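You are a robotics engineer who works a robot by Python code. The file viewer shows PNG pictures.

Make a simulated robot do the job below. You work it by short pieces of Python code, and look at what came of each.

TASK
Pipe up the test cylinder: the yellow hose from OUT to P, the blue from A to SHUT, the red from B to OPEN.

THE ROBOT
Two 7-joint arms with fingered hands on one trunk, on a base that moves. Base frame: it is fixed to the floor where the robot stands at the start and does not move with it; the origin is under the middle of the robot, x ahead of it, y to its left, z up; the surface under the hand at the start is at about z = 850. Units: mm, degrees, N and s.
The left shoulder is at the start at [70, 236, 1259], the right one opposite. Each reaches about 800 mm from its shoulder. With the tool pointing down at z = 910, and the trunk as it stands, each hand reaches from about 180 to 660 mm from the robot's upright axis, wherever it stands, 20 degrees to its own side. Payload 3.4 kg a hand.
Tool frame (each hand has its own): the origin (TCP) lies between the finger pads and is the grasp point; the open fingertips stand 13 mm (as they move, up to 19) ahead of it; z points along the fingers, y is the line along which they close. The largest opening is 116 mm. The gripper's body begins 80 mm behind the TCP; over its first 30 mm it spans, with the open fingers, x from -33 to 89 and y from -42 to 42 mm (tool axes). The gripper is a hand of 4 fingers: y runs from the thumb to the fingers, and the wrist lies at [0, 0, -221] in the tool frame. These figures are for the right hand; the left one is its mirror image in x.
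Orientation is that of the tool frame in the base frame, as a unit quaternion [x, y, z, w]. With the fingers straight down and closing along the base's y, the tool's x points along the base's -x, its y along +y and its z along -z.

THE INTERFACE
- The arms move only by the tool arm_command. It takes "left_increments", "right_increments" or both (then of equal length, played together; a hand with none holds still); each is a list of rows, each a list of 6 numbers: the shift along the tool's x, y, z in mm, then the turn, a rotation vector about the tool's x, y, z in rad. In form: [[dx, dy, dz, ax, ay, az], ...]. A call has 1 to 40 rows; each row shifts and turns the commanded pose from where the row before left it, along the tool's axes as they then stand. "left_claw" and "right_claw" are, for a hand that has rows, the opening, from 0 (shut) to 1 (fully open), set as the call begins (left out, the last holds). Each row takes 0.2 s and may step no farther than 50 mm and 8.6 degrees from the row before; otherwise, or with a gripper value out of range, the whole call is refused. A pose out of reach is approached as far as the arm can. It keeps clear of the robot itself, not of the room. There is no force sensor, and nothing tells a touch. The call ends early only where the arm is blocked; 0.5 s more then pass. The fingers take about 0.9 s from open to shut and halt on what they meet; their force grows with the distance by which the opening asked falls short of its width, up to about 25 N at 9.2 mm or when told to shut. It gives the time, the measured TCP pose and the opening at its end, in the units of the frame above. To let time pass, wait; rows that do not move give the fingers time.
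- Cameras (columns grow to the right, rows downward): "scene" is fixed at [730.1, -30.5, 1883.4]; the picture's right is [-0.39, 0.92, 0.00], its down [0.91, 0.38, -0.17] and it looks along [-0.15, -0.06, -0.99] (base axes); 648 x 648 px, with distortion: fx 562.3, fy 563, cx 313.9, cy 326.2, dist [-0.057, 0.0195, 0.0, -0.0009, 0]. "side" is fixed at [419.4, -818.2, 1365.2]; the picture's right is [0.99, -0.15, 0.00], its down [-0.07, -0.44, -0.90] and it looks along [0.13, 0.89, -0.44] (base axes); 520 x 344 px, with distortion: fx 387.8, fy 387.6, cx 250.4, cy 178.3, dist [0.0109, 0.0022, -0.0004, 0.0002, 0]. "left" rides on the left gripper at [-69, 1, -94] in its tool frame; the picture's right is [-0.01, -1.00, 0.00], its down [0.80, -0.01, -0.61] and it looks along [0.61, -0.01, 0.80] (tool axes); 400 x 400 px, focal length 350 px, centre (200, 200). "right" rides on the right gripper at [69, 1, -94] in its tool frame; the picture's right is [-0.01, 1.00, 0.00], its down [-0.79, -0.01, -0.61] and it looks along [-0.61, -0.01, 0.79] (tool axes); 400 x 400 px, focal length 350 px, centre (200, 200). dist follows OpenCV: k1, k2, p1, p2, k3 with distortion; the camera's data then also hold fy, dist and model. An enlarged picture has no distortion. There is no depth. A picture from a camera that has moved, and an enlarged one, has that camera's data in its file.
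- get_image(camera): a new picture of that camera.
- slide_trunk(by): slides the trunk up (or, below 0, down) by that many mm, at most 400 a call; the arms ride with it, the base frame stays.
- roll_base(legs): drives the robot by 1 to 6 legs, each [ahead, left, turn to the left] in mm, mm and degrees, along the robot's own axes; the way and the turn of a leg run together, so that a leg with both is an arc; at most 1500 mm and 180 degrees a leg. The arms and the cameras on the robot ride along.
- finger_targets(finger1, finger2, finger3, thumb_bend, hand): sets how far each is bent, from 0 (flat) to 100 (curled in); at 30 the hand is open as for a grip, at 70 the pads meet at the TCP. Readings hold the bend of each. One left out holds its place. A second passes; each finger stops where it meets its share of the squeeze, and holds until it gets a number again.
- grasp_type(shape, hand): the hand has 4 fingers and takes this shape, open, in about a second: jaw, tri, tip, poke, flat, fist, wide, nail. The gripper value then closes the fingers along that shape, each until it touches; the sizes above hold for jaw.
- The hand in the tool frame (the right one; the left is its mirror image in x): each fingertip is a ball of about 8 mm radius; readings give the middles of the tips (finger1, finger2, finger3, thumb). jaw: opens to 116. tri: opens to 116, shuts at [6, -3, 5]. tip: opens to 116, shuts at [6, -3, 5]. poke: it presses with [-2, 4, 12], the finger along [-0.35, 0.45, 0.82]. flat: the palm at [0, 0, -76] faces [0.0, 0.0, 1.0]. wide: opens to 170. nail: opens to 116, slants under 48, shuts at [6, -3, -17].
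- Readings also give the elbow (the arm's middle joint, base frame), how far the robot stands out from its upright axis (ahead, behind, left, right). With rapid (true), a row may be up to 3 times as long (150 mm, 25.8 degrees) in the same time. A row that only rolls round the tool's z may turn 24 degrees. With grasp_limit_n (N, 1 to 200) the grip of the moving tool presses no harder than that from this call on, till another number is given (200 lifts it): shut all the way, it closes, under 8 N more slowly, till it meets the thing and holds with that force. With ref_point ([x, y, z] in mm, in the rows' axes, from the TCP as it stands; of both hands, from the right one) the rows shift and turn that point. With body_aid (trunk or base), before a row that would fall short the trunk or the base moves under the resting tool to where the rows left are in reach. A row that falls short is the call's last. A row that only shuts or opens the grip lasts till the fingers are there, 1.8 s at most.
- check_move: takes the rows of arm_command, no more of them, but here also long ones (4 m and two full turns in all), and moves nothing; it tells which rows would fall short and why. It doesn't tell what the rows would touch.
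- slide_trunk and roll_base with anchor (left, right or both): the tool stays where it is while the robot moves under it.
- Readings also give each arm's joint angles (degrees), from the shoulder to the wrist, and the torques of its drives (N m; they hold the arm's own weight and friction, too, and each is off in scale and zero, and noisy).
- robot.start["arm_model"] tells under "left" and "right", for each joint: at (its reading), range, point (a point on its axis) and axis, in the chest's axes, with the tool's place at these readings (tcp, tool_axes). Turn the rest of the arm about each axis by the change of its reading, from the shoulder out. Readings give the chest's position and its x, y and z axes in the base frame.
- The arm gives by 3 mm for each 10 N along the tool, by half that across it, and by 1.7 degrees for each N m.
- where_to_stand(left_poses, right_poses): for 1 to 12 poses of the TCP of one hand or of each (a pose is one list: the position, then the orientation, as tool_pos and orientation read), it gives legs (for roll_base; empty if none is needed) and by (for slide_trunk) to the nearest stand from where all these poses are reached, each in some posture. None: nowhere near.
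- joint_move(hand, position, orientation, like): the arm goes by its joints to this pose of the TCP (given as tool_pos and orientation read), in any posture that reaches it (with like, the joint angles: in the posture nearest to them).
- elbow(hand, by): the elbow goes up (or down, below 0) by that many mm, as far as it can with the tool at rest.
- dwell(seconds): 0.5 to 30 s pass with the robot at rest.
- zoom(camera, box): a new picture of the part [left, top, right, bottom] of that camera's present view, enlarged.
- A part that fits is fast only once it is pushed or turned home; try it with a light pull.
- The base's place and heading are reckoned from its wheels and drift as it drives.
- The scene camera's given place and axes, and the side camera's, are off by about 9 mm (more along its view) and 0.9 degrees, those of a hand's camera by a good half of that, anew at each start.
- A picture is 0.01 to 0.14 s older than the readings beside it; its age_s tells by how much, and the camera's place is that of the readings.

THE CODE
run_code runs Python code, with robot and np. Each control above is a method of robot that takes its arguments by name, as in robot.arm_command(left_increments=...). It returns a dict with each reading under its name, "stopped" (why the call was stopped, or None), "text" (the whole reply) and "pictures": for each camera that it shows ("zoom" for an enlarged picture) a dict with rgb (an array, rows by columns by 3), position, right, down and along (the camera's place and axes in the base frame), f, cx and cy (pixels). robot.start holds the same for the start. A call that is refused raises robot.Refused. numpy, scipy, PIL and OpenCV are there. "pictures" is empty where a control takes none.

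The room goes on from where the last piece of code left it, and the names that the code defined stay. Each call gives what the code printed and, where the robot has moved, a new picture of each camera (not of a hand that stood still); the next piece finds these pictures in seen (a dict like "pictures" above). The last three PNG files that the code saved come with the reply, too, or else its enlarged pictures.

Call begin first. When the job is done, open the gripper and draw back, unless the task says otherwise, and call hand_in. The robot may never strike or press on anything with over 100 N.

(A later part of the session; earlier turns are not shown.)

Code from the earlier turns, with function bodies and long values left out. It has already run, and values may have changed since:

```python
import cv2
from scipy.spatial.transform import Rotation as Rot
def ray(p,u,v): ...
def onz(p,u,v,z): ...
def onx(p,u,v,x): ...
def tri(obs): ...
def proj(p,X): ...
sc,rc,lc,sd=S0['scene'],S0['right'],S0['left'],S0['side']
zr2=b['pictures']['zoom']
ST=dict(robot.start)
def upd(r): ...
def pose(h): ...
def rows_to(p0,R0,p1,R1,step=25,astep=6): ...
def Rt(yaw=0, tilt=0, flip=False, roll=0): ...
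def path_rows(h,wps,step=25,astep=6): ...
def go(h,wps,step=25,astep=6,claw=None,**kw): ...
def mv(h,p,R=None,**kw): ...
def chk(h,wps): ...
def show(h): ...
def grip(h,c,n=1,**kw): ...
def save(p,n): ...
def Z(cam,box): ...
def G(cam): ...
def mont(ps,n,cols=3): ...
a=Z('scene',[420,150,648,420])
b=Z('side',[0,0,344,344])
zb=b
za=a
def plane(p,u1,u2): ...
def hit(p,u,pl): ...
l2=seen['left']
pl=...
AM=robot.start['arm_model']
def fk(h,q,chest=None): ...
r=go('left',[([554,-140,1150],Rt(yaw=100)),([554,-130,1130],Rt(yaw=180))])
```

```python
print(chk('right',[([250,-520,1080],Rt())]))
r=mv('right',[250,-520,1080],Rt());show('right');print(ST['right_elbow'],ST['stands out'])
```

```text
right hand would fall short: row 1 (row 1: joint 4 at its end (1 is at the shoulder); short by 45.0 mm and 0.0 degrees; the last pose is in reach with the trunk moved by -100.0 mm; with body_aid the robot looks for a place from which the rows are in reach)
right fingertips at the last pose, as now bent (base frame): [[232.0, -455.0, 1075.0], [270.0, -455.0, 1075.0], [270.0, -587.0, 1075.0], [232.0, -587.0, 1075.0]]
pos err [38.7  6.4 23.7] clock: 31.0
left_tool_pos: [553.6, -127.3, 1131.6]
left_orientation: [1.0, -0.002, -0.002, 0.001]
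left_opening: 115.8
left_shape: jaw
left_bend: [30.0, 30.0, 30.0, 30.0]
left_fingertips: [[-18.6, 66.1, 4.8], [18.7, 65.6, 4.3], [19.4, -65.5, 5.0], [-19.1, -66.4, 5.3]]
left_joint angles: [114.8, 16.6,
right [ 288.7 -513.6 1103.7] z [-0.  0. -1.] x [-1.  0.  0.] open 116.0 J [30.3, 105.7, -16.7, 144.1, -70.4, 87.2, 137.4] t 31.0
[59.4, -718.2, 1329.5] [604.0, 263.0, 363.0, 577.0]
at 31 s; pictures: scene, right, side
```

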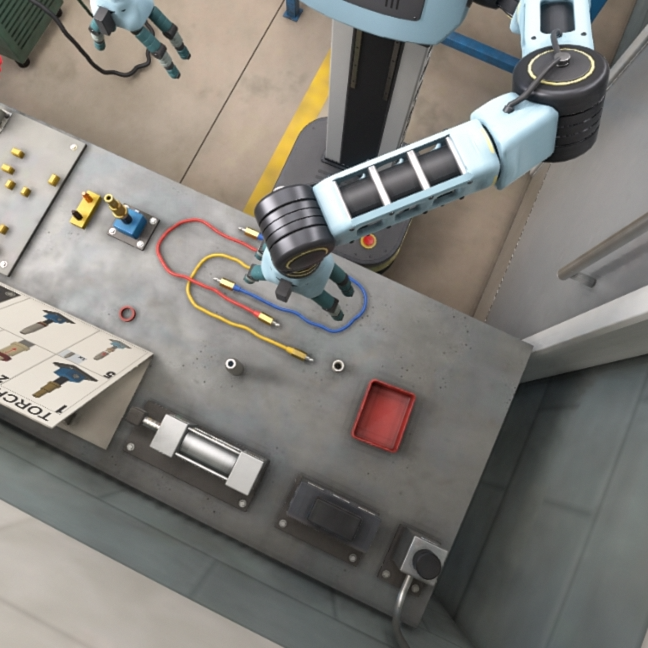

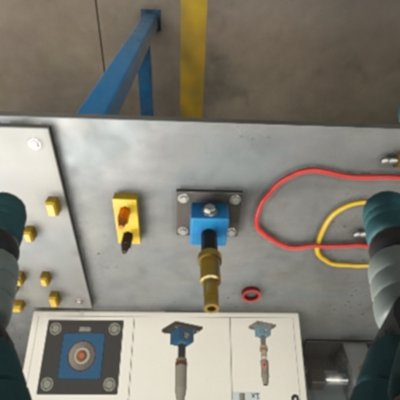

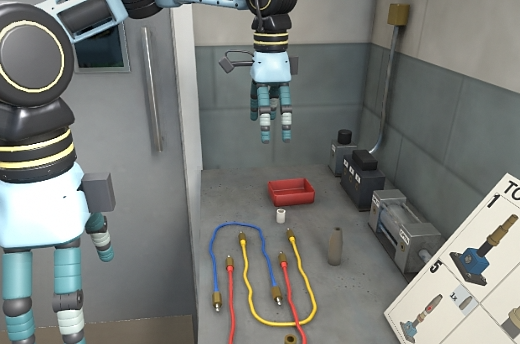

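```python
p=seen['right']
print('leg',onz(p,150,25,0),'floor seen to',onz(p,390,125,0),onz(p,390,125,300))
print('torch top',tri([(p,211,307),(sc,108,200)]))
print('door bar',tri([(seen['scene'],562,274),(seen['side'],157,150)]))
r=mv('right',[350,-520,1190],Rt());show('right')
r=upd(robot.roll_base(legs=[[150,0,0]]));print(r['text'])
```

```text
leg [ 445.33 -668.57    0.  ] floor seen to [793.66 186.84   0.  ] [650.33  11.53 300.  ]
torch top (array([ 524.86, -502.74,  978.  ]), [2.7, 2.7])
door bar (array([311.32, 279.17, 923.96]), [10.5, 10.5])
right [ 348.6 -519.4 1188.2] z [ 0. -0. -1.] x [-1.   -0.01 -0.  ] open 116.0 J [-0.2, 116.5, 21.4, 124.2, -57.0, 90.9, 129.2] t 32.7
clock: 35.1
left_tool_pos: [703.4, -127.7, 1131.7]
left_orientation: [1.0, -0.002, -0.001, 0.001]
left_opening: 115.8
left_shape: jaw
left_bend: [30.0, 30.0, 30.0, 30.0]
left_fingertips: [[-18.6, 66.1, 4.8], [18.7, 65.6, 4.3], [19.4, -65.5, 5.0], [-19.1, -66.4, 5.3]]
left_joint angles: [114.9, 16.7, -112.8, 68.1, -62.1, 85.6, 135.4]
left_joint torques: [13.94, 0.95, 4.87, -1.75, -0.04, 0.03, 0.09]
left_elbow: [467.5, 73.6, 1361.7]
right_tool_pos: [498.6, -520.2, 1189.1]
right_orientation: [-0.004, 1.0, -0.002, 0.001]
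right_opening: 116.0
right_shape: jaw
right_bend: [30.0, 30.0, 30.0, 27.0]
right_fingertips: [[18.6, 65.4, 4.9], [-18.5, 65.8, 4.5], [-18.7, -65.9, 5.3], [19.9, -65.8, 4.8]]
right_joint angles: [-0.2, 116.5, 21.4, 124.1, -56.9, 90.9, 129.1]
right_joint torques: [5.15, 3.98, 3.73, -2.9, -0.07, -0.03, 0.02]
right_elbow: [246.0, -689.8, 1392.7]
trunk travel left (down, up): [-766.0, 174.0]
robot x, y, heading: [153.3, -214.9, 0.1]
stands out: [603.0, 263.0, 364.0, 554.0]
chest position: [153.6, -216.7, 1259.6]
chest axes: [[1.0, -0.0009, -0.0017], [0.0009, 1.0, 0.001], [0.0017, -0.001, 1.0]]
at 35 s; pictures: scene, right, left, side
```

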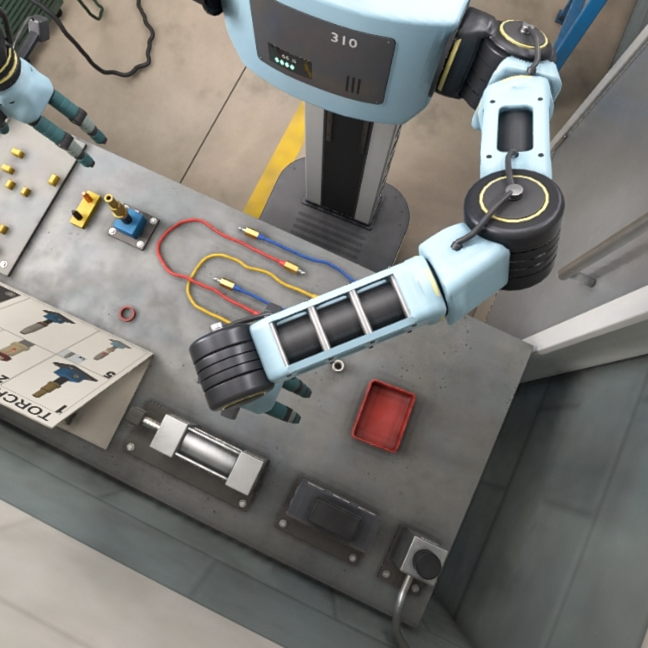

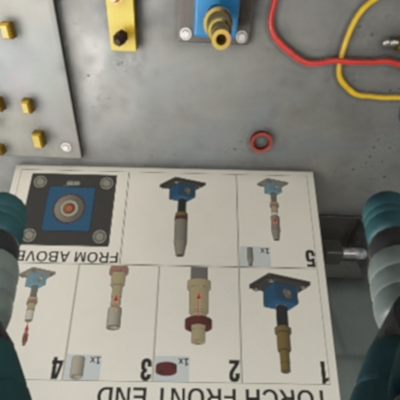

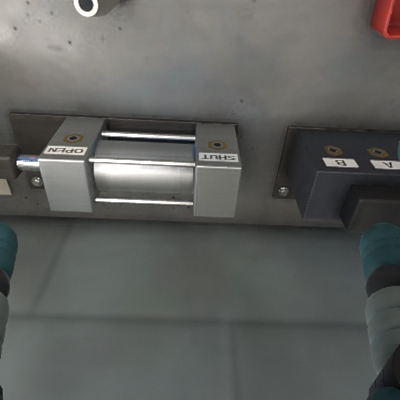

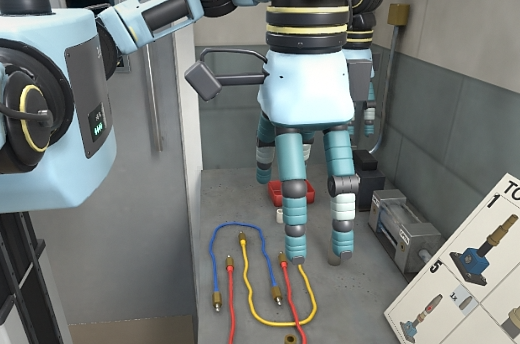

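```python
def HR(cam,n=2,box=None):
    # high-res mosaic of a hand camera's view
    tiles=[];W=400
    l,t,rr,bb=box if box else (0,0,400,400)
    sx=(rr-l)/n;sy=(bb-t)/n
    for i in range(n):
        for j in range(n):
            tiles.append(robot.zoom(camera=cam,box=[l+j*sx,t+i*sy,l+(j+1)*sx,t+(i+1)*sy])['pictures']['zoom'])
    P=dict(tiles[0]);h,w=P['rgb'].shape[:2]
    M=np.zeros((h*n,w*n,3),np.uint8)
    for k,z in enumerate(tiles):
        i,j=divmod(k,n);M[i*h:(i+1)*h,j*w:(j+1)*w]=z['rgb']
        assert abs(z['cx']+j*w-P['cx'])<0.3 and abs(z['cy']+i*h-P['cy'])<0.3,(z['cx'],z['cy'],P['cx'],P['cy'])
    P['rgb']=M;P['cam']=cam;P['tool']=pose(cam)
    return P
v=HR('left',2);print({k:x for k,x in v.items() if k!='rgb'});save(v,'v0')
VL=[v]
print(tri([(v,430,290),(zr2,309,149)]),tri([(v,148,277),(zr2,77,144)]))
```

```text
{'position': array([ 632.5, -128.5, 1225.1]), 'right': array([-0.01,  1.  , -0.  ]), 'down': array([0.8 , 0.01, 0.6 ]), 'along': array([ 0.6,  0. , -0.8]), 'f': 699.6, 'cx': 400.0, 'cy': 400.0, 'age_s': 0.037, 'cam': 'left', 'tool': (array([ 703.4, -127.7, 1131.7]), array([[ 1., -0., -0.],
       [-0., -1., -0.],
       [-0.,  0., -1.]]))}
(array([ 802.42, -111.47,  906.29]), [2.0, 2.0]) (array([ 795.27, -253.51,  907.23]), [2.1, 2.1])
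at 35 s; pictures: v0.png
```

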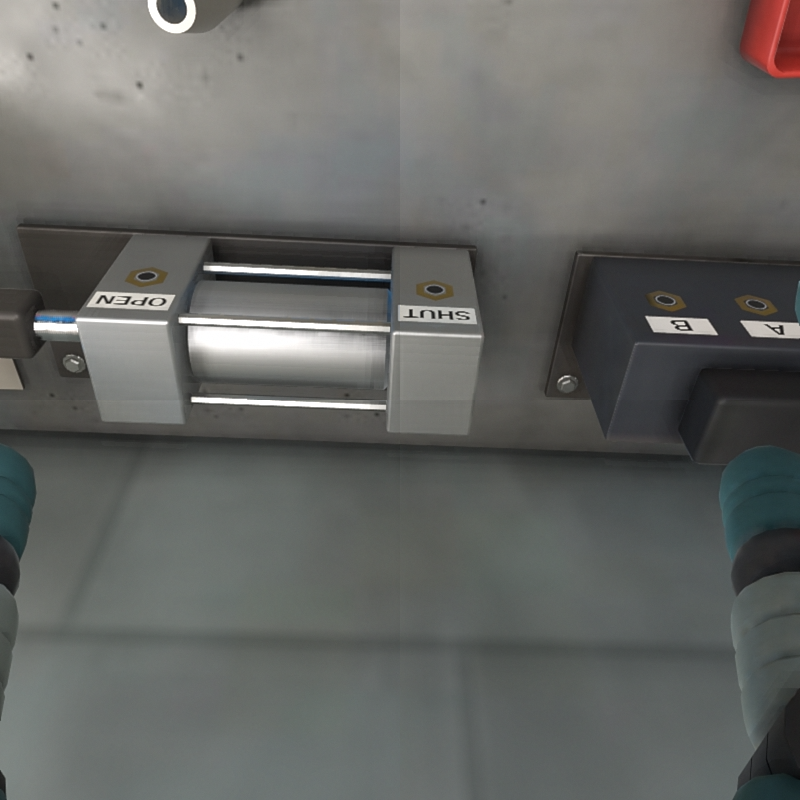

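```python
def RL(psi=0,tilt=0,roll=0): return Rt(yaw=psi,tilt=tilt,flip=True,roll=roll)
def RR(psi=0,tilt=0,roll=0): return Rt(yaw=psi,tilt=tilt,roll=roll)
def leftmost(): return ST['stands out'][2]+ST['robot x, y, heading'][1]
def go(h,wps,step=25,astep=6,claw=None,lim=265,**kw):
    rows=path_rows(h,wps,step,astep);r=None
    while rows:
        n=40
        if h=='left':
            room=lim+20-(ST['left_elbow'][1]+78)
            n=int(np.clip(room/ (1.5*max(step,15)),1,40))
        k={h+'_increments':rows[:n]};rows=rows[n:]
        if claw is not None:k[h+'_claw']=claw
        e0=ST['left_elbow'][1]
        r=upd(robot.arm_command(**k,**kw))
        if r.get('stopped'):raise RuntimeError('stopped')
        if 'short' in r['text']: print(r['text'][-400:]);raise RuntimeError('short')
        if h=='left' and ST['left_elbow'][1]+78>lim and ST['left_elbow'][1]>e0+1: raise RuntimeError('elbow near the wall %s'%ST['left_elbow'])
    p,R=pose(h);e=p-np.array(wps[-1][0])
    if np.linalg.norm(e)>4: print('pos err',e)
    return r
r=upd(robot.elbow(hand='left',by=60));show('left');print(ST['left_elbow'],leftmost())
for p,R in [([680,-150,1020],RL(0,0)),([690,0,1020],RL(0,12))]:
    mv('left',p,R);show('left');print(ST['left_elbow'],leftmost());VL.append(HR('left',2))
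mont(VL[1:],'v1',2)
```

```text
left [ 703.1 -127.8 1130.7] z [-0. -0. -1.] x [ 1. -0. -0.] open 115.8 J [130.4, 4.7, -143.1, 68.0, -31.2, 72.8, 123.0] t 36.4
[444.8, 24.9, 1419.0] 97.1
left [ 681.1 -151.4 1018.6] z [-0. -0. -1.] x [ 1. -0. -0.] open 115.8 J [115.4, 9.7, -132.3, 76.7, -52.8, 63.6, 138.1] t 38.5
[479.0, 45.8, 1357.8] 119.1
Traceback (most recent call last):
  File "code14", line 24, in <module>
    mv('left',p,R);show('left');print(ST['left_elbow'],leftmost());VL.append(HR('left',2))
    ~~^^^^^^^^^^^^
  File "code4", line 39, in mv
    def mv(h,p,R=None,**kw): return go(h,[(p,R)],**kw)
                                    ~~^^^^^^^^^^^^^^^^
  File "code14", line 18, in go
    if h=='left' and ST['left_elbow'][1]+78>lim and ST['left_elbow'][1]>e0+1: raise RuntimeError('elbow near the wall %s'%ST['left_elbow'])
                                                                              ^^^^^^^^^^^^^^^^^^^^^^^^^^^^^^^^^^^^^^^^^^^^^^^^^^^^^^^^^^^^^
RuntimeError: elbow near the wall [421.9, 193.4, 1333.2]
at 43 s; pictures: scene, left, side, 057_zoom.png, 058_zoom.png, 059_zoom.png
```

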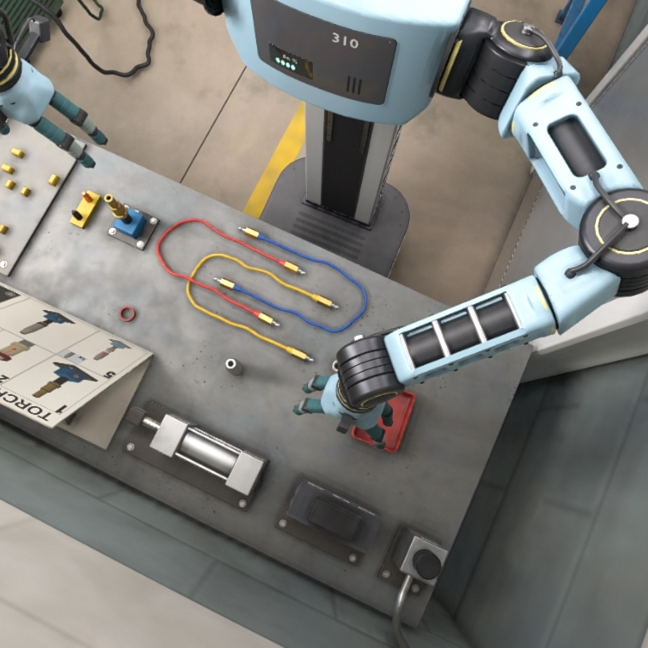

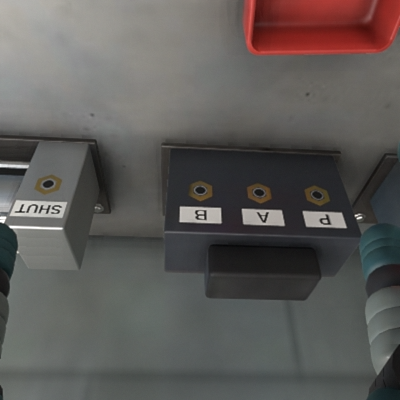

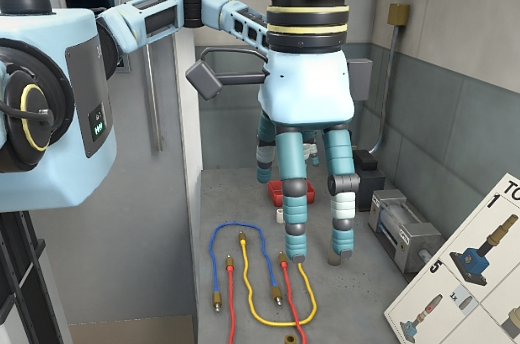

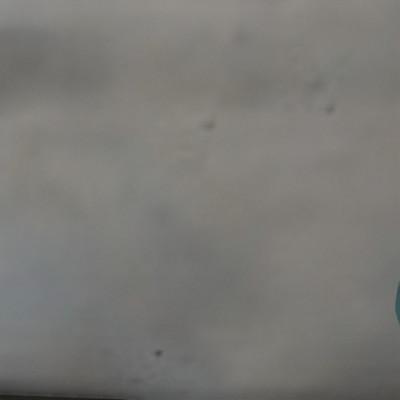

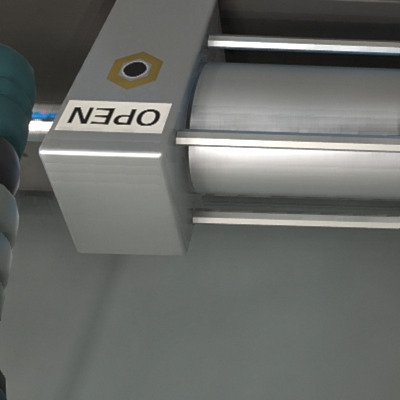

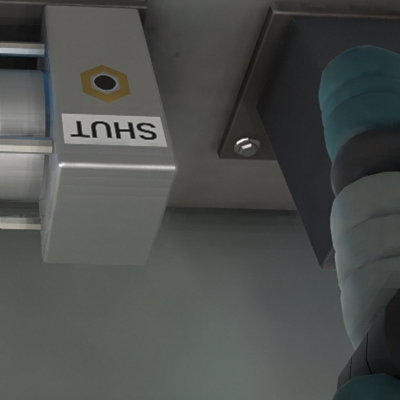

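```python
show('left');VL.append(HR('left',2))
for p,R in [([690,-60,1020],RL(30,5)),([690,-20,1020],RL(-45,5)),([620,-130,1010],RL(-10,-5)),([600,-120,1020],RL(-85,-10)),([560,-170,1020],RL(0,-15))]:
    mv('left',p,R,lim=285);show('left');print(ST['left_elbow'],leftmost());VL.append(HR('left',2))
mont(VL[1:5],'v1',2);mont(VL[5:],'v2',2)
```

```text
left [ 687.9    1.7 1021.7] z [ 0.21  0.   -0.98] x [0.98 0.01 0.21] open 115.8 J [114.2, 44.5, -124.7, 99.4, -85.5, 62.8, 141.7] t 42.5
left [ 691.   -62.3 1020. ] z [ 0.08  0.04 -1.  ] x [0.87 0.49 0.09] open 115.8 J [110.0, 29.4, -121.1, 86.7, -75.7, 70.1, 170.8] t 47.0
[458.7, 131.7, 1328.3] 210.0
left [ 689.6  -17.7 1019.4] z [ 0.06 -0.06 -1.  ] x [ 0.71 -0.7   0.09] open 115.8 J [106.3, 41.0, -115.8, 88.9, -77.0, 70.5, 88.6] t 54.9
[441.5, 179.7, 1311.8] 256.1
left [ 619.8 -130.5 1010.5] z [-0.09  0.02 -1.  ] x [ 0.98 -0.17 -0.09] open 115.8 J [107.9, 23.8, -117.1, 91.8, -69.4, 73.7, 140.2] t 59.8
[473.6, 109.8, 1325.5] 180.0
left [ 600.  -120.2 1022.1] z [-0.02  0.17 -0.99] x [ 0.08 -0.98 -0.17] open 115.8 J [107.5, 23.8, -113.8, 98.9, -78.7, 81.2, 75.0] t 64.9
[472.6, 103.8, 1327.7] 175.1
left [ 559.9 -171.  1017.7] z [-0.25  0.   -0.97] x [ 0.97  0.   -0.25] open 115.8 J [107.3, 19.6, -115.5, 93.9, -60.1, 76.2, 153.9] t 70.6
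[478.1, 89.3, 1327.5] 157.1
at 71 s; pictures: scene, left, side, v1.png, v2.png
```

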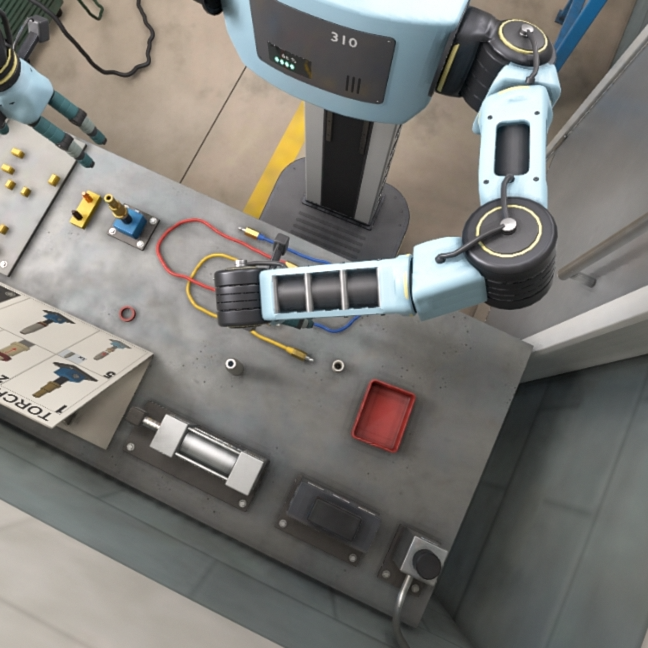

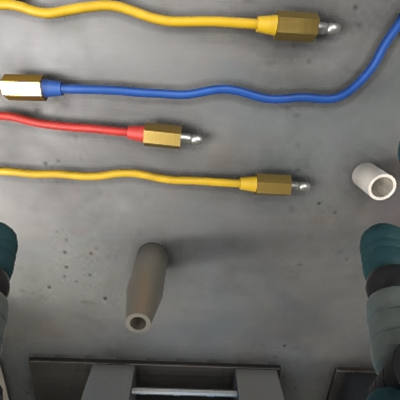

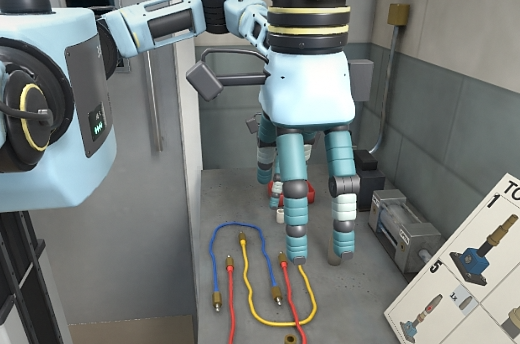

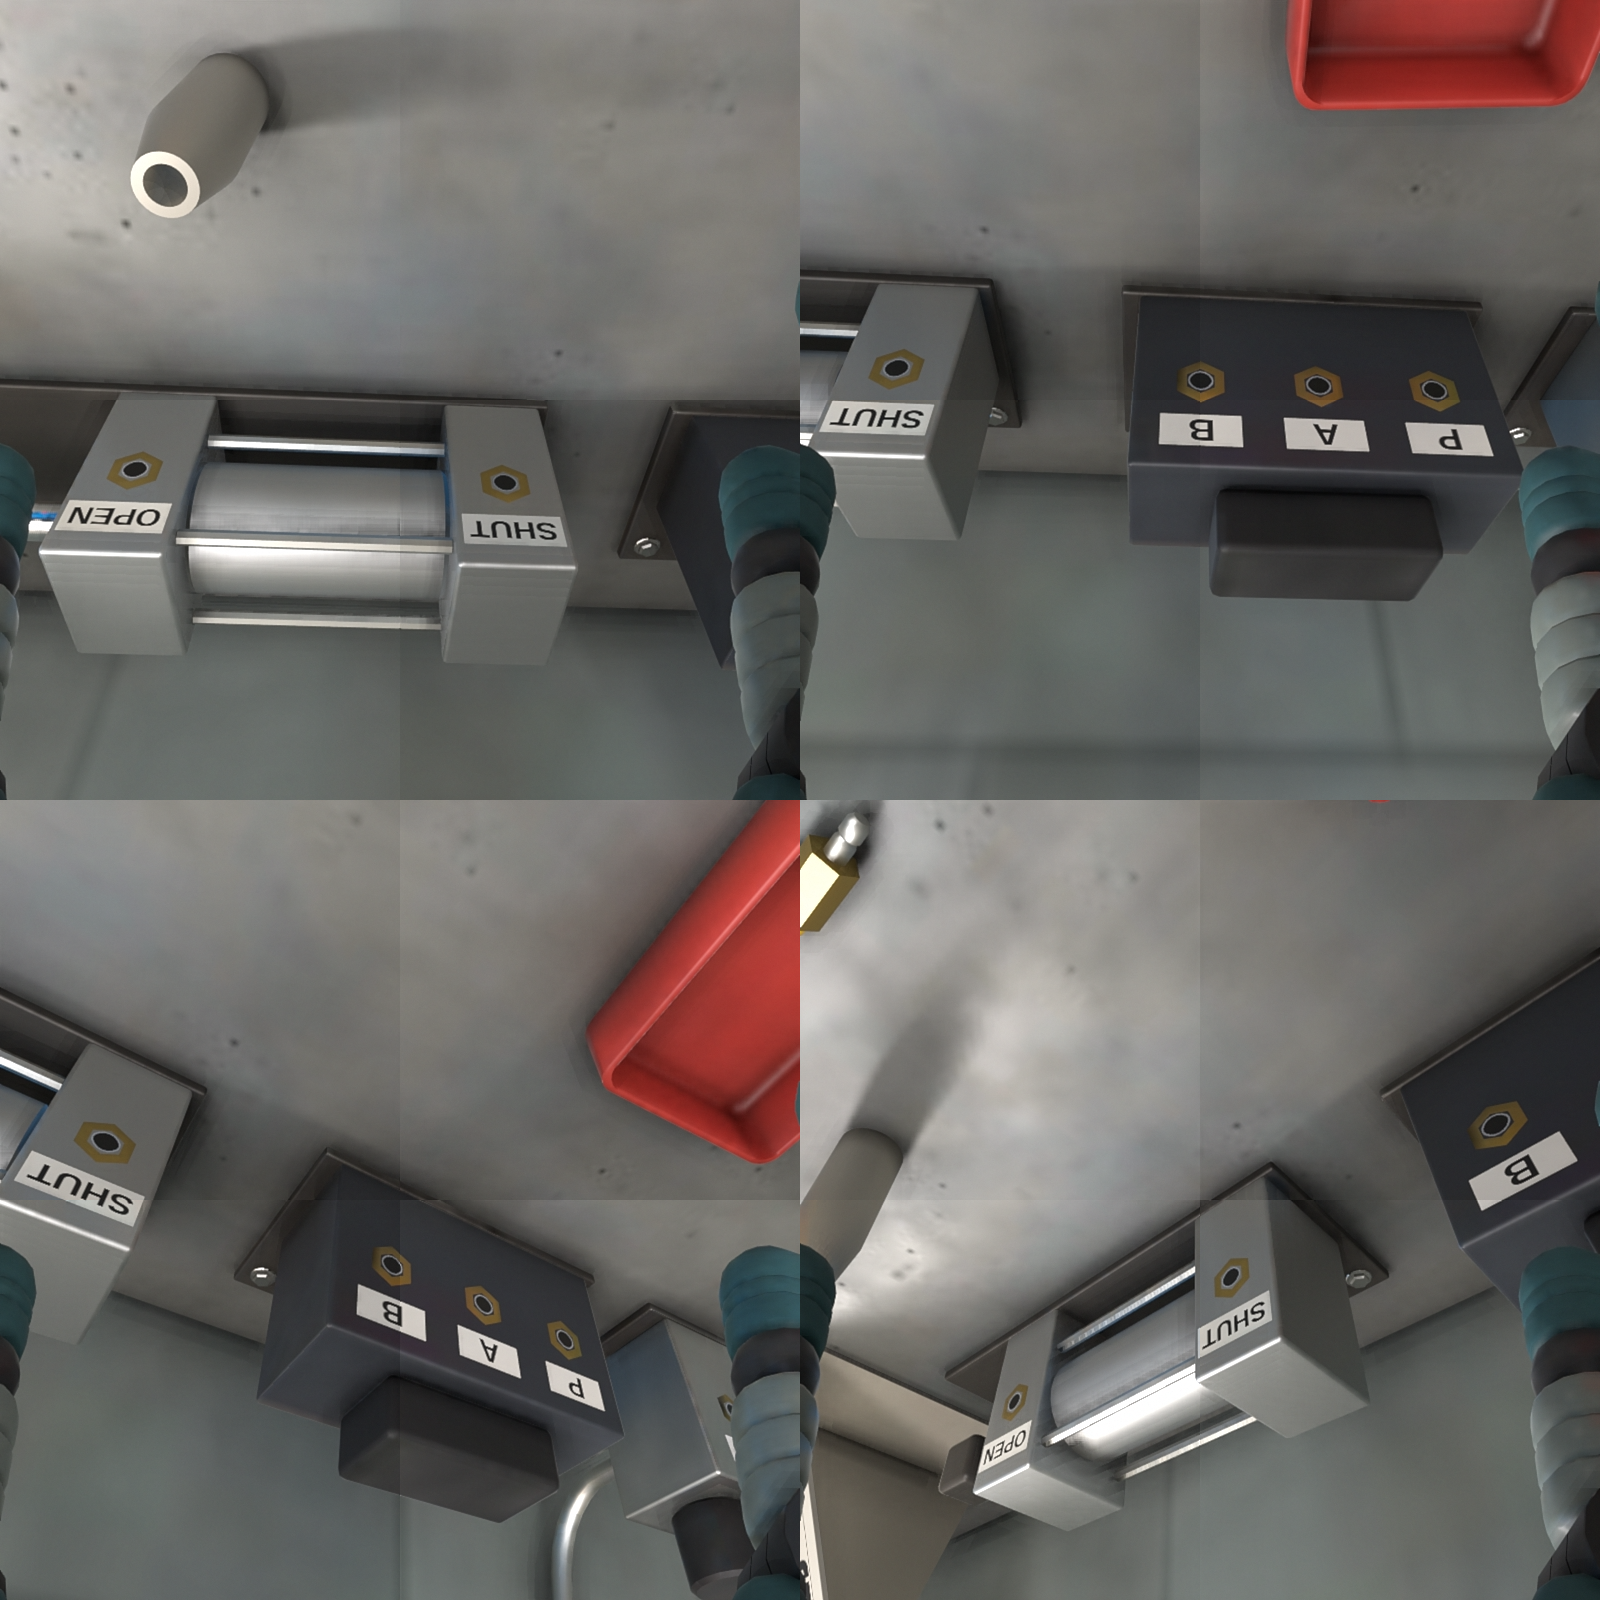

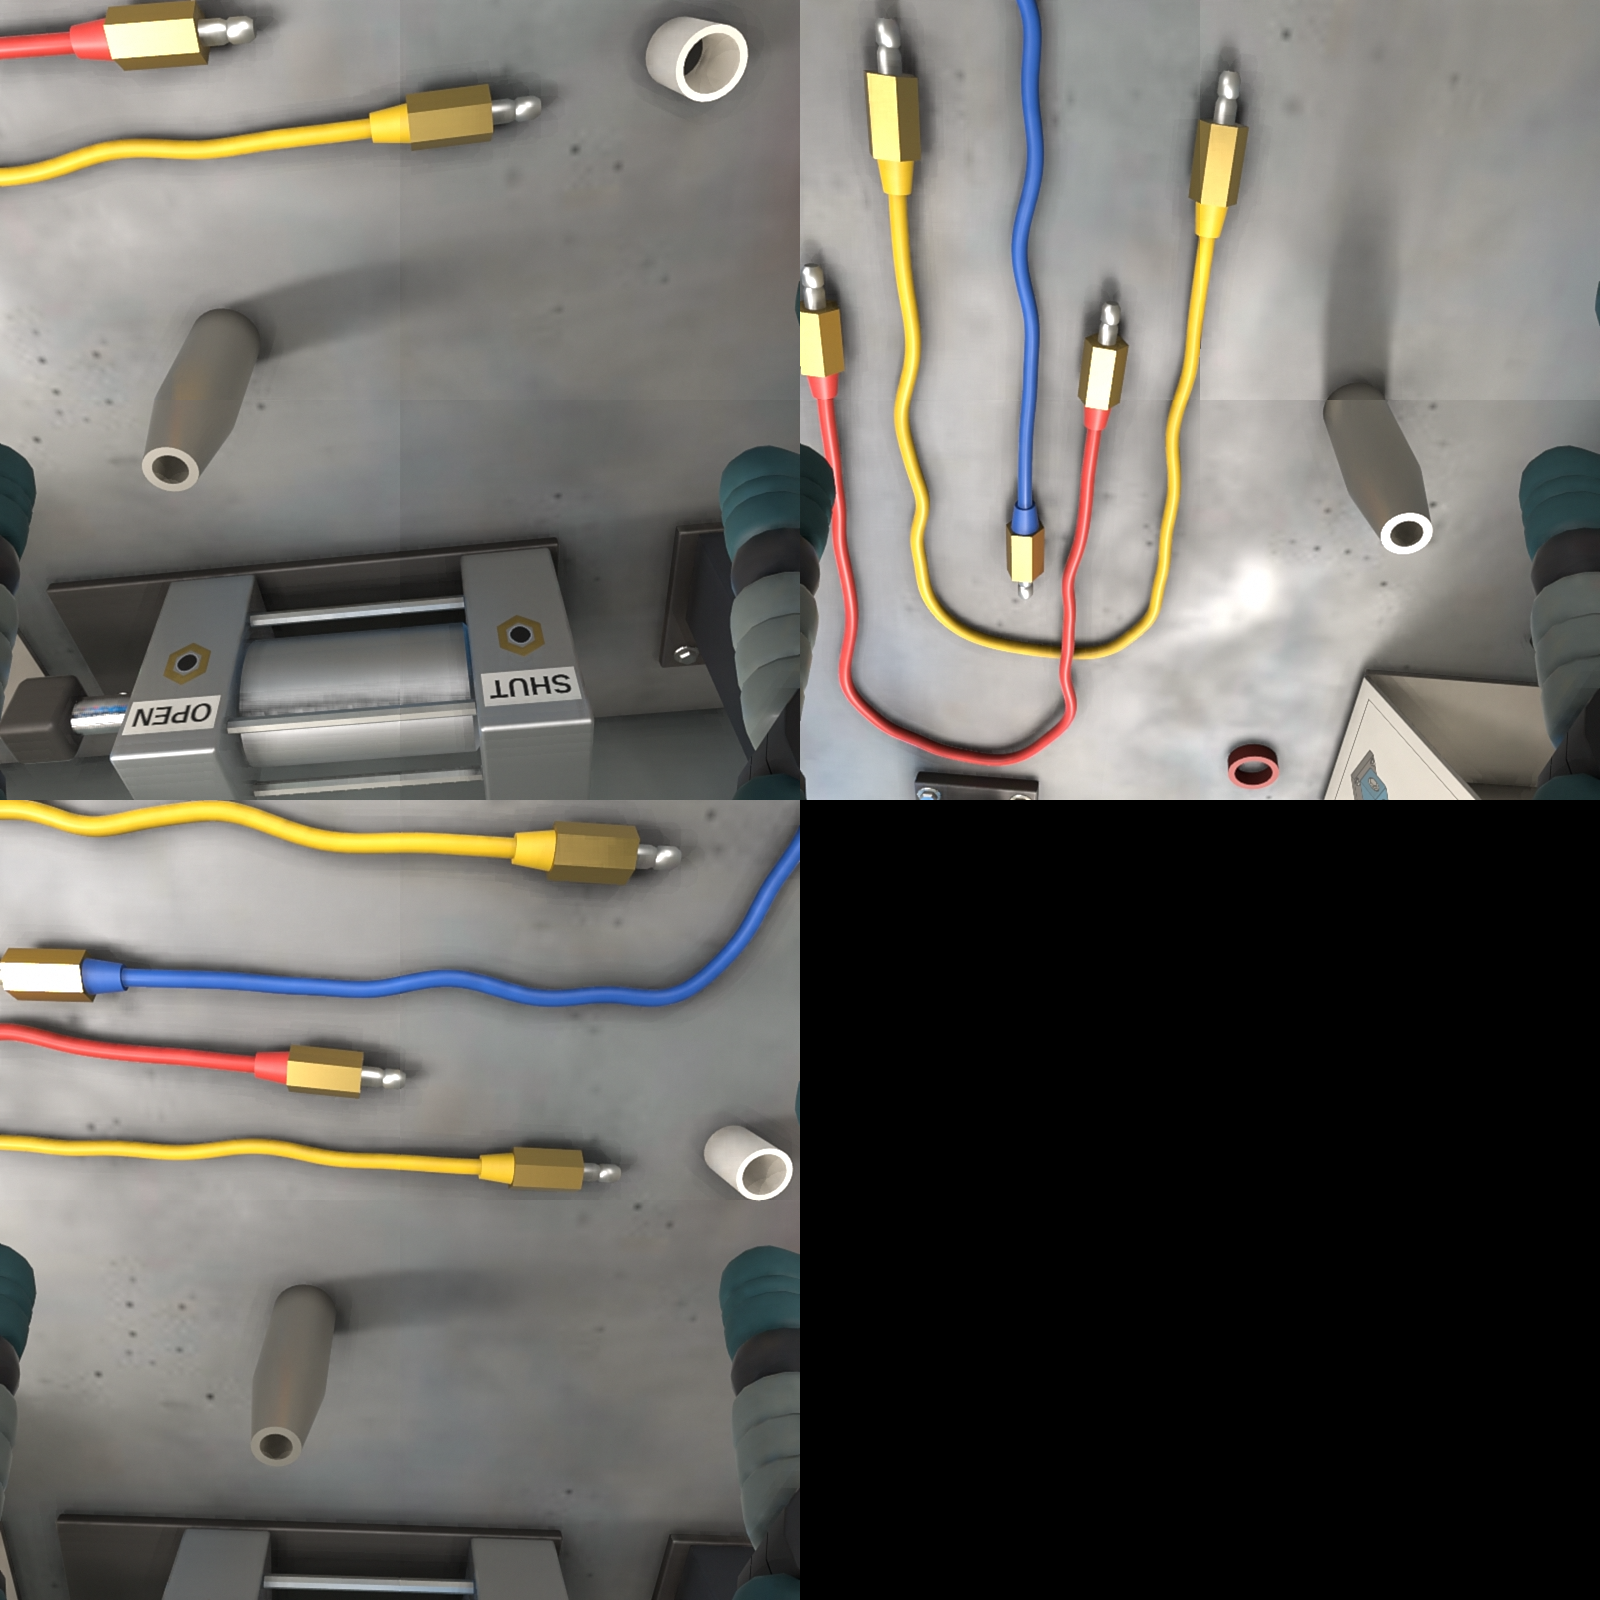

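```python
from scipy.optimize import least_squares
from scipy import ndimage as ndi
def dark(p,u,v,r=10,frac=0.5):
    g=cv2.GaussianBlur(p['rgb'].astype(np.float32).mean(2),(0,0),0.8)
    u0,v0=int(round(u)),int(round(v));x0,y0=max(u0-r,0),max(v0-r,0)
    w=g[y0:v0+r+1,x0:u0+r+1]
    k=max(2,r//4);c=w[v0-y0-k:v0-y0+k+1,u0-x0-k:u0-x0+k+1];lo=c.min()
    iy,ix=np.unravel_index(c.argmin(),c.shape);iy+=v0-y0-k;ix+=u0-x0-k
    hi=np.percentile(w,70);m=w<lo+frac*(hi-lo);L,n=ndi.label(m);m=L==L[iy,ix]
    ys,xs=np.nonzero(m);return xs.mean()+x0+0.5,ys.mean()+y0+0.5
F={'OPEN':{0:(147,276),1:(134,468),4:(215,601),5:(187,662)},
'SHUT':{0:(434,289),1:(505,482),2:(96,368),3:(105,341),4:(431,477),5:(520,634)},
'B':{0:(665,300),2:(400,381),3:(392,465),4:(697,324)},
'A':{0:(756,304),2:(519,385),3:(483,504)},
'P':{2:(634,389),3:(565,538)},
'cone':{1:(165,184),5:(171,469),6:(606,533),7:(276,646)},
'sleeve':{5:(712,62),7:(764,373)},
's1':{0:(483,202),1:(558,353),2:(184,230),3:(234,243),4:(437,325),5:(558,496),7:(569,692)},
's2':{0:(139,85),1:(125,224),5:(123,421),7:(210,596)},
's3':{5:(575,149),6:(486,34),7:(637,407),4:(139,26)},
's4':{2:(615,188),3:(602,371)},
's5':{5:(617,166),7:(670,425)}}
OBS=[]
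for n,d in F.items():
    for i,uv in d.items():
        if n in('cone','sleeve'): q=(uv[0]+.5,uv[1]+.5)
        elif n[0]=='s': q=dark(VL[i],*uv,r=8)
        else: q=dark(VL[i],*uv,r=14,frac=0.35)
        if np.hypot(q[0]-uv[0],q[1]-uv[1])>2.5: print('moved',n,i,uv,q)
        OBS.append((n,i,q))
def corr(p,x):
    # x: shift (cam axes) and rotation vector (cam axes)
    Rc=np.array([p['right'],p['down'],p['along']],float).T
    U,_,Vt=np.linalg.svd(Rc);Rc=U@Vt
    q=dict(p);q['position']=np.array(p['position'])+Rc@x[:3];R2=Rc@Rot.from_rotvec(np.radians(x[3:6])).as_matrix()
    q['right'],q['down'],q['along']=R2.T;return q
names=list(F)
X0=np.array([tri([(VL[i],*q) for m,i,q in OBS if m==n])[0] for n in names])
def res(z):
    he=z[:6];pv=z[6:6+6*len(VL)].reshape(-1,6);X=z[6+6*len(VL):].reshape(-1,3)
    cs=[corr(VL[i],he+pv[i]) for i in range(len(VL))]
    r=[(proj(cs[i],X[names.index(n)])-q)/0.6 for n,i,q in OBS]
    zs_=[X[names.index(n)][2] for n in names if n[0]=='s' and n!='sleeve']
    return np.concatenate(r+[he/np.array([4,4,4,.5,.5,.5]),(pv/np.array([.4,.4,.4,.1,.1,.1])).ravel(),(np.array(zs_)-np.mean(zs_))/0.1])
z0=np.concatenate([np.zeros(6+6*len(VL)),X0.ravel()])
s=least_squares(res,z0)
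sd_=np.sqrt(np.diag(np.linalg.inv(s.jac.T@s.jac)))
print('he',s.x[:6],sd_[:6],'cost',s.cost,len(OBS))
print(s.x[6:6+6*len(VL)].reshape(-1,6))
XF=dict(zip(names,s.x[6+6*len(VL):].reshape(-1,3)))
for k,n in enumerate(names): print(n,XF[n],X0[k],sd_[6+6*len(VL)+3*k:][:3])
HE={'left':s.x[:6].copy(),'right':np.zeros(6)}
```

```text
moved s2 5 (123, 421) (np.float64(123.80147058823529), np.float64(425.1102941176471))
he [ 2.15 -0.14 12.88  0.36  0.75  0.13] [0.81 1.26 1.54 0.11 0.17 0.17] cost 1186.991356922916 44
[[ 0.43  0.74 -0.89  0.01 -0.14  0.1 ]
 [ 1.64  0.27 -1.08  0.48 -0.18  0.09]
 [-0.42  0.1  -0.23 -0.02 -0.11  0.  ]
 [ 0.16  0.18 -0.15 -0.1   0.03  0.11]
 [-0.37 -0.23  0.74 -0.17 -0.17 -0.14]
 [-1.86 -0.31  2.36 -0.46  0.61 -0.41]
 [ 0.33 -0.55 -0.12  0.14  0.09 -0.08]
 [ 0.1  -0.2  -0.5   0.14 -0.08  0.33]]
OPEN [ 796.5  -243.02  908.99] [ 793.65 -251.8   915.98] [0.85 0.88 2.36]
SHUT [ 802.06 -104.4   910.43] [ 800.44 -110.84  915.79] [0.65 0.63 2.23]
B [806.53   8.83 911.07] [809.47   6.51 909.9 ] [0.86 0.59 2.22]
A [808.78  54.63 910.44] [807.89  50.67 914.32] [1.06 0.72 2.24]
P [810.94 100.15 910.15] [817.5  101.87 907.87] [1.41 0.94 2.33]
cone [ 678.9  -202.41  936.92] [ 676.08 -207.71  944.5 ] [0.57 0.62 2.28]
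sleeve [604.39 -34.57 884.78] [597.47 -42.02 902.5 ] [0.61 0.96 2.83]
s1 [779.21 -77.51 855.72] [776.68 -83.23 861.82] [0.63 0.55 2.32]
s2 [ 719.51 -248.83  855.65] [ 709.81 -251.71  876.69] [0.72 0.74 2.32]
s3 [629.3  -66.33 855.74] [623.97 -67.21 861.45] [0.44 0.48 2.32]
s4 [757.06  89.87 855.71] [760.19  90.44 850.48] [0.96 0.74 2.32]
s5 [637.49 -51.93 855.7 ] [629.28 -59.78 875.19] [0.47 0.52 2.32]
at 71 s; pictures: none, as the robot has not moved
```

```python
s=least_squares(res,z0,loss='cauchy',f_scale=2)
print('he',s.x[:6],'cost',s.cost)
r_=res(s.x)[:2*len(OBS)].reshape(-1,2)*0.6
for (n,i,q),e in zip(OBS,r_): print(n,i,e,end=' | ')
print();print(s.x[6:6+6*len(VL)].reshape(-1,6))
for k,n in enumerate(names): print(n,s.x[6+6*len(VL):].reshape(-1,3)[k])
for v in VL:
    p,R=v['tool'];print(R.T@(v['position']-p),R.T@v['along'],R.T@v['right'])
```

```text
he [ 3.02 -5.39 15.16 -0.27  0.32  0.13] cost 38.26885251561311
OPEN 0 [-0.03  0.08] | OPEN 1 [-0.11 -0.13] | OPEN 4 [-0.01  0.16] | OPEN 5 [ 0.22 -0.05] | SHUT 0 [0.02 0.17] | SHUT 1 [ 0.05 -0.23] | SHUT 2 [-0.18 -0.08] | SHUT 3 [-0.07  0.02] | SHUT 4 [0.15 0.04] | SHUT 5 [ 0.11 -0.01] | B 0 [0.07 0.09] | B 2 [0.05 0.08] | B 3 [-0.09  0.04] | B 4 [-0.13 -0.14] | A 0 [-0.07 -0.05] | A 2 [ 0.03 -0.01] | A 3 [0.   0.07] | P 2 [0.   0.02] | P 3 [ 0.   -0.02] | cone 1 [0.38 0.09] | cone 5 [-0.23 -0.01] | cone 6 [0.   0.21] | cone 7 [-0.07 -0.17] | sleeve 5 [-0.12  0.12] | sleeve 7 [ 0.18 -0.15] | s1 0 [0.2  0.08] | s1 1 [-0.25 -0.2 ] | s1 2 [ 0.04 -0.05] | s1 3 [ 0.13 -0.13] | s1 4 [0.17 0.1 ] | s1 5 [0.09 0.01] | s1 7 [-0.21  0.12] | s2 0 [-0.06 -0.07] | s2 1 [-0.    0.11] | s2 5 [32.76 21.83] | s2 7 [ 0.03 -0.15] | s3 5 [-0.1   0.12] | s3 6 [ 0.06 -0.22] | s3 7 [-0.    0.01] | s3 4 [-0.2   0.03] | s4 2 [-0.05 -0.03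] | s4 3 [0.05 0.07] | s5 5 [-0.02 -0.08] | s5 7 [0.  0.1] | 
[[ 0.1   0.29 -0.02 -0.13  0.03  0.02]
 [ 0.38 -0.39  0.41  0.18  0.03 -0.  ]
 [-0.12 -0.09 -0.09  0.03 -0.05  0.01]
 [ 0.    0.05 -0.06 -0.02  0.    0.02]
 [-0.13  0.17 -0.08 -0.07 -0.03 -0.09]
 [-0.2   0.27  0.19 -0.09 -0.01 -0.05]
 [ 0.08 -0.01 -0.24  0.02  0.03  0.02]
 [-0.03 -0.43 -0.01  0.13  0.    0.06]]
OPEN [ 797.11 -245.65  905.32]
SHUT [ 803.8  -106.04  905.17]
B [809.08   8.62 904.98]
A [811.24  54.59 904.82]
P [813.17 100.37 904.89]
cone [ 678.39 -203.71  932.18]
sleeve [603.65 -33.2  876.9 ]
s1 [780.92 -78.8  850.25]
s2 [ 723.62 -248.88  850.24]
s3 [628.46 -66.69 850.23]
s4 [758.92  89.69 850.24]
s5 [636.47 -52.32 850.24]
[-71.08   1.27 -93.26] [ 0.61 -0.    0.8 ] [-0.01 -1.    0.  ]
[-69.28   0.47 -95.72] [ 0.61 -0.    0.79] [-0.01 -1.    0.  ]
[-69.68  -0.21 -93.34] [ 0.61 -0.    0.8 ] [-0.01 -1.    0.  ]
[-68.94   0.04 -93.88] [ 0.61 -0.01  0.8 ] [-0.01 -1.    0.  ]
[-70.56   0.6  -94.39] [ 0.61 -0.01  0.79] [-0.01 -1.   -0.  ]
[-70.31   0.37 -94.05] [ 0.61 -0.01  0.8 ] [-0.01 -1.   -0.  ]
[-70.13   0.52 -92.48] [ 0.61 -0.01  0.8 ] [-0.01 -1.   -0.  ]
[-69.65  -0.82 -94.41] [ 0.61 -0.01  0.8 ] [-0.01 -1.    0.  ]
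at 71 s; pictures: none, as the robot has not moved
```

```python
OBS=[o for o in OBS if not(o[0]=='s2' and o[1]==5)]
def res(z):
    he=z[:6];pv=z[6:6+6*len(VL)].reshape(-1,6);X=z[6+6*len(VL):].reshape(-1,3)
    cs=[corr(VL[i],he+pv[i]) for i in range(len(VL))]
    r=[(proj(cs[i],X[names.index(n)])-q)/0.3 for n,i,q in OBS]
    zs_=[X[names.index(n)][2] for n in names if n[0]=='s' and n!='sleeve']
    return np.concatenate(r+[he/np.array([5,5,12,.5,.5,.5]),(pv/np.array([.4,.4,.4,.1,.1,.1])).ravel(),(np.array(zs_)-np.mean(zs_))/0.1])
s=least_squares(res,s.x)
sd_=np.sqrt(np.diag(np.linalg.inv(s.jac.T@s.jac)))
print('he',s.x[:6],sd_[:6],'cost',s.cost,len(OBS))
print(s.x[6:6+6*len(VL)].reshape(-1,6))
XF=dict(zip(names,s.x[6+6*len(VL):].reshape(-1,3)))
for k,n in enumerate(names): print(n,XF[n],sd_[6+6*len(VL)+3*k:][:3])
HE['left']=s.x[:6].copy()
r=grip('left',0.12,3);print(r['left_fingertips'])
v=HR('left',2);p,R=pose('left')
def draw(p,pts,name=None,col=(255,0,255),rad=None):
    im=np.ascontiguousarray(p['rgb']).copy()
    for X in pts:
        u=proj(p,X)-0.5
        rr=3 if rad is None else rad*p['f']/((np.array(X)-p['position'])@p['along'])
        cv2.circle(im,(int(u[0]*16),int(u[1]*16)),int(rr*16),col,1,cv2.LINE_AA,4)
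    q=dict(p);q['rgb']=im
    if name: save(q,name)
    return q
tips=[p+R@np.array(t) for t in r['left_fingertips']]
q=draw(corr(v,HE['left']),tips,rad=8);v2=dict(v);v2['rgb']=q['rgb'];draw(v2,tips,'t',(255,255,0),8);
```

```text
he [ 3.25 -5.65 15.64 -0.26  0.27  0.16] [0.64 1.19 1.5  0.08 0.13 0.16] cost 14.806240668464298 43
[[ 0.1   0.38 -0.03 -0.12  0.03  0.01]
 [ 0.46 -0.46  0.52  0.16  0.   -0.02]
 [-0.14 -0.09 -0.17  0.02 -0.06  0.03]
 [-0.05  0.08 -0.18 -0.02 -0.01  0.05]
 [-0.14  0.17 -0.11 -0.09 -0.02 -0.11]
 [-0.32  0.28  0.27 -0.1   0.01 -0.06]
 [ 0.09  0.   -0.32  0.03  0.04  0.03]
 [ 0.02 -0.4   0.04  0.11  0.01  0.09]]
OPEN [ 797.02 -245.62  904.91] [0.74 0.8  2.22]
SHUT [ 803.8  -106.12  904.7 ] [0.58 0.58 2.13]
B [809.18   8.52 904.53] [0.76 0.55 2.12]
A [811.39  54.46 904.38] [0.9  0.61 2.11]
P [813.38 100.24 904.45] [1.13 0.73 2.16]
cone [ 678.4  -203.63  931.69] [0.53 0.54 2.15]
sleeve [603.75 -33.28 876.63] [0.48 0.65 2.36]
s1 [780.94 -78.89 849.82] [0.59 0.5  2.21]
s2 [ 723.58 -248.87  849.8 ] [0.68 0.67 2.21]
s3 [628.57 -66.67 849.79] [0.41 0.44 2.21]
s4 [759.13  89.63 849.8 ] [0.88 0.65 2.21]
s5 [636.59 -52.32 849.8 ] [0.43 0.45 2.21]
[[-19.6, 13.5, 3.8], [19.4, 14.5, 4.7], [19.1, -13.6, 4.1], [-19.4, -14.6, 4.2]]
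at 73 s; pictures: scene, left, side, t.png
```

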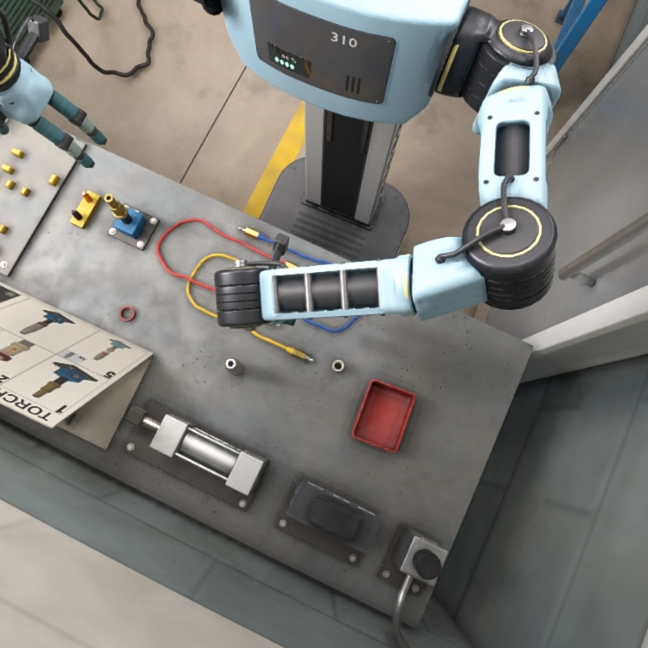

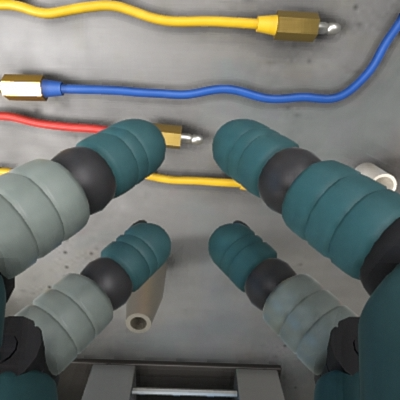

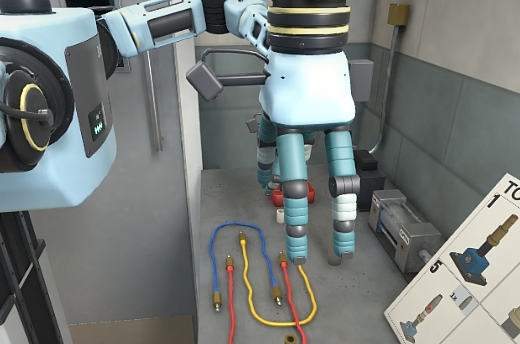

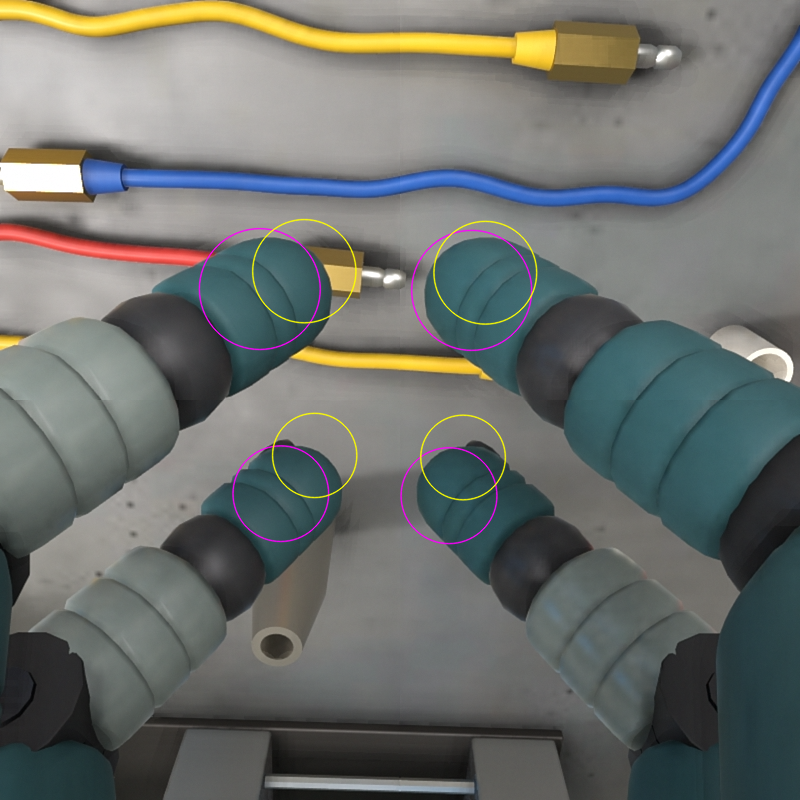

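```python
def C(p): return corr(p,HE[p['cam']])
def crop(p,u,v,r,s=4):
    u,v=int(u),int(v);im=p['rgb'][max(v-r,0):v+r,max(u-r,0):u+r];return cv2.resize(im,None,fx=s,fy=s,interpolation=cv2.INTER_CUBIC)
def Zc(cam,X,half=40):
    g=G(cam);g['cam']=cam
    if cam in HE:g=C(g)
    u=proj(g,X);H,W=g['rgb'].shape[:2];hy=half*H/W
    u=np.clip(u,[half,hy],[W-half,H-hy])
    z=robot.zoom(camera=cam,box=[float(u[0]-half),float(u[1]-hy),float(u[0]+half),float(u[1]+hy)])['pictures']['zoom'];z['cam']=cam
    if cam in('left','right'): z['tool']=pose(cam)
    return C(z) if cam in HE else z
c5,c6,c7=C(VL[5]),C(VL[6]),C(VL[7])
print('tip',tri([(c5,541,106),(c6,429,71),(c7,621,374)]))
for n,u in dict(tip=(621,374),hexf=(584,371),hexr=(513,368),rel=(480,367)).items(): print(n,onz(c7,*u,858))
for n,u in dict(tip=(429,71),l=(395,165),r=(443,165),hl=(392,300),hr=(407,300)).items(): print(n,onz(c6,*u,858 if len(n)!=2 else 853))
r=grip('left',0.6,2)
r=mv('left',[612,-45,930+30],RL(-90,0),lim=285)
z=Zc('left',[612,-100,858],70);save(z,'z');print(z['f'],z['cx'],z['cy'])
```

```text
tip (array([610.2 , -79.16, 861.6 ]), [0.6, 0.1, 0.7])
tip [612.1  -78.28 858.  ]
hexf [610.98 -92.75 858.  ]
hexr [ 609.97 -120.26  858.  ]
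rel [ 609.66 -132.98  858.  ]
tip [610.36 -79.22 858.  ]
l [ 601.97 -109.42  858.  ]
r [ 618.43 -107.91  858.  ]
hl [ 605.32 -159.93  853.  ]
hr [ 611.06 -159.41  853.  ]
999.4 217.4 271.7
at 83 s; pictures: scene, left, side, z.png
```

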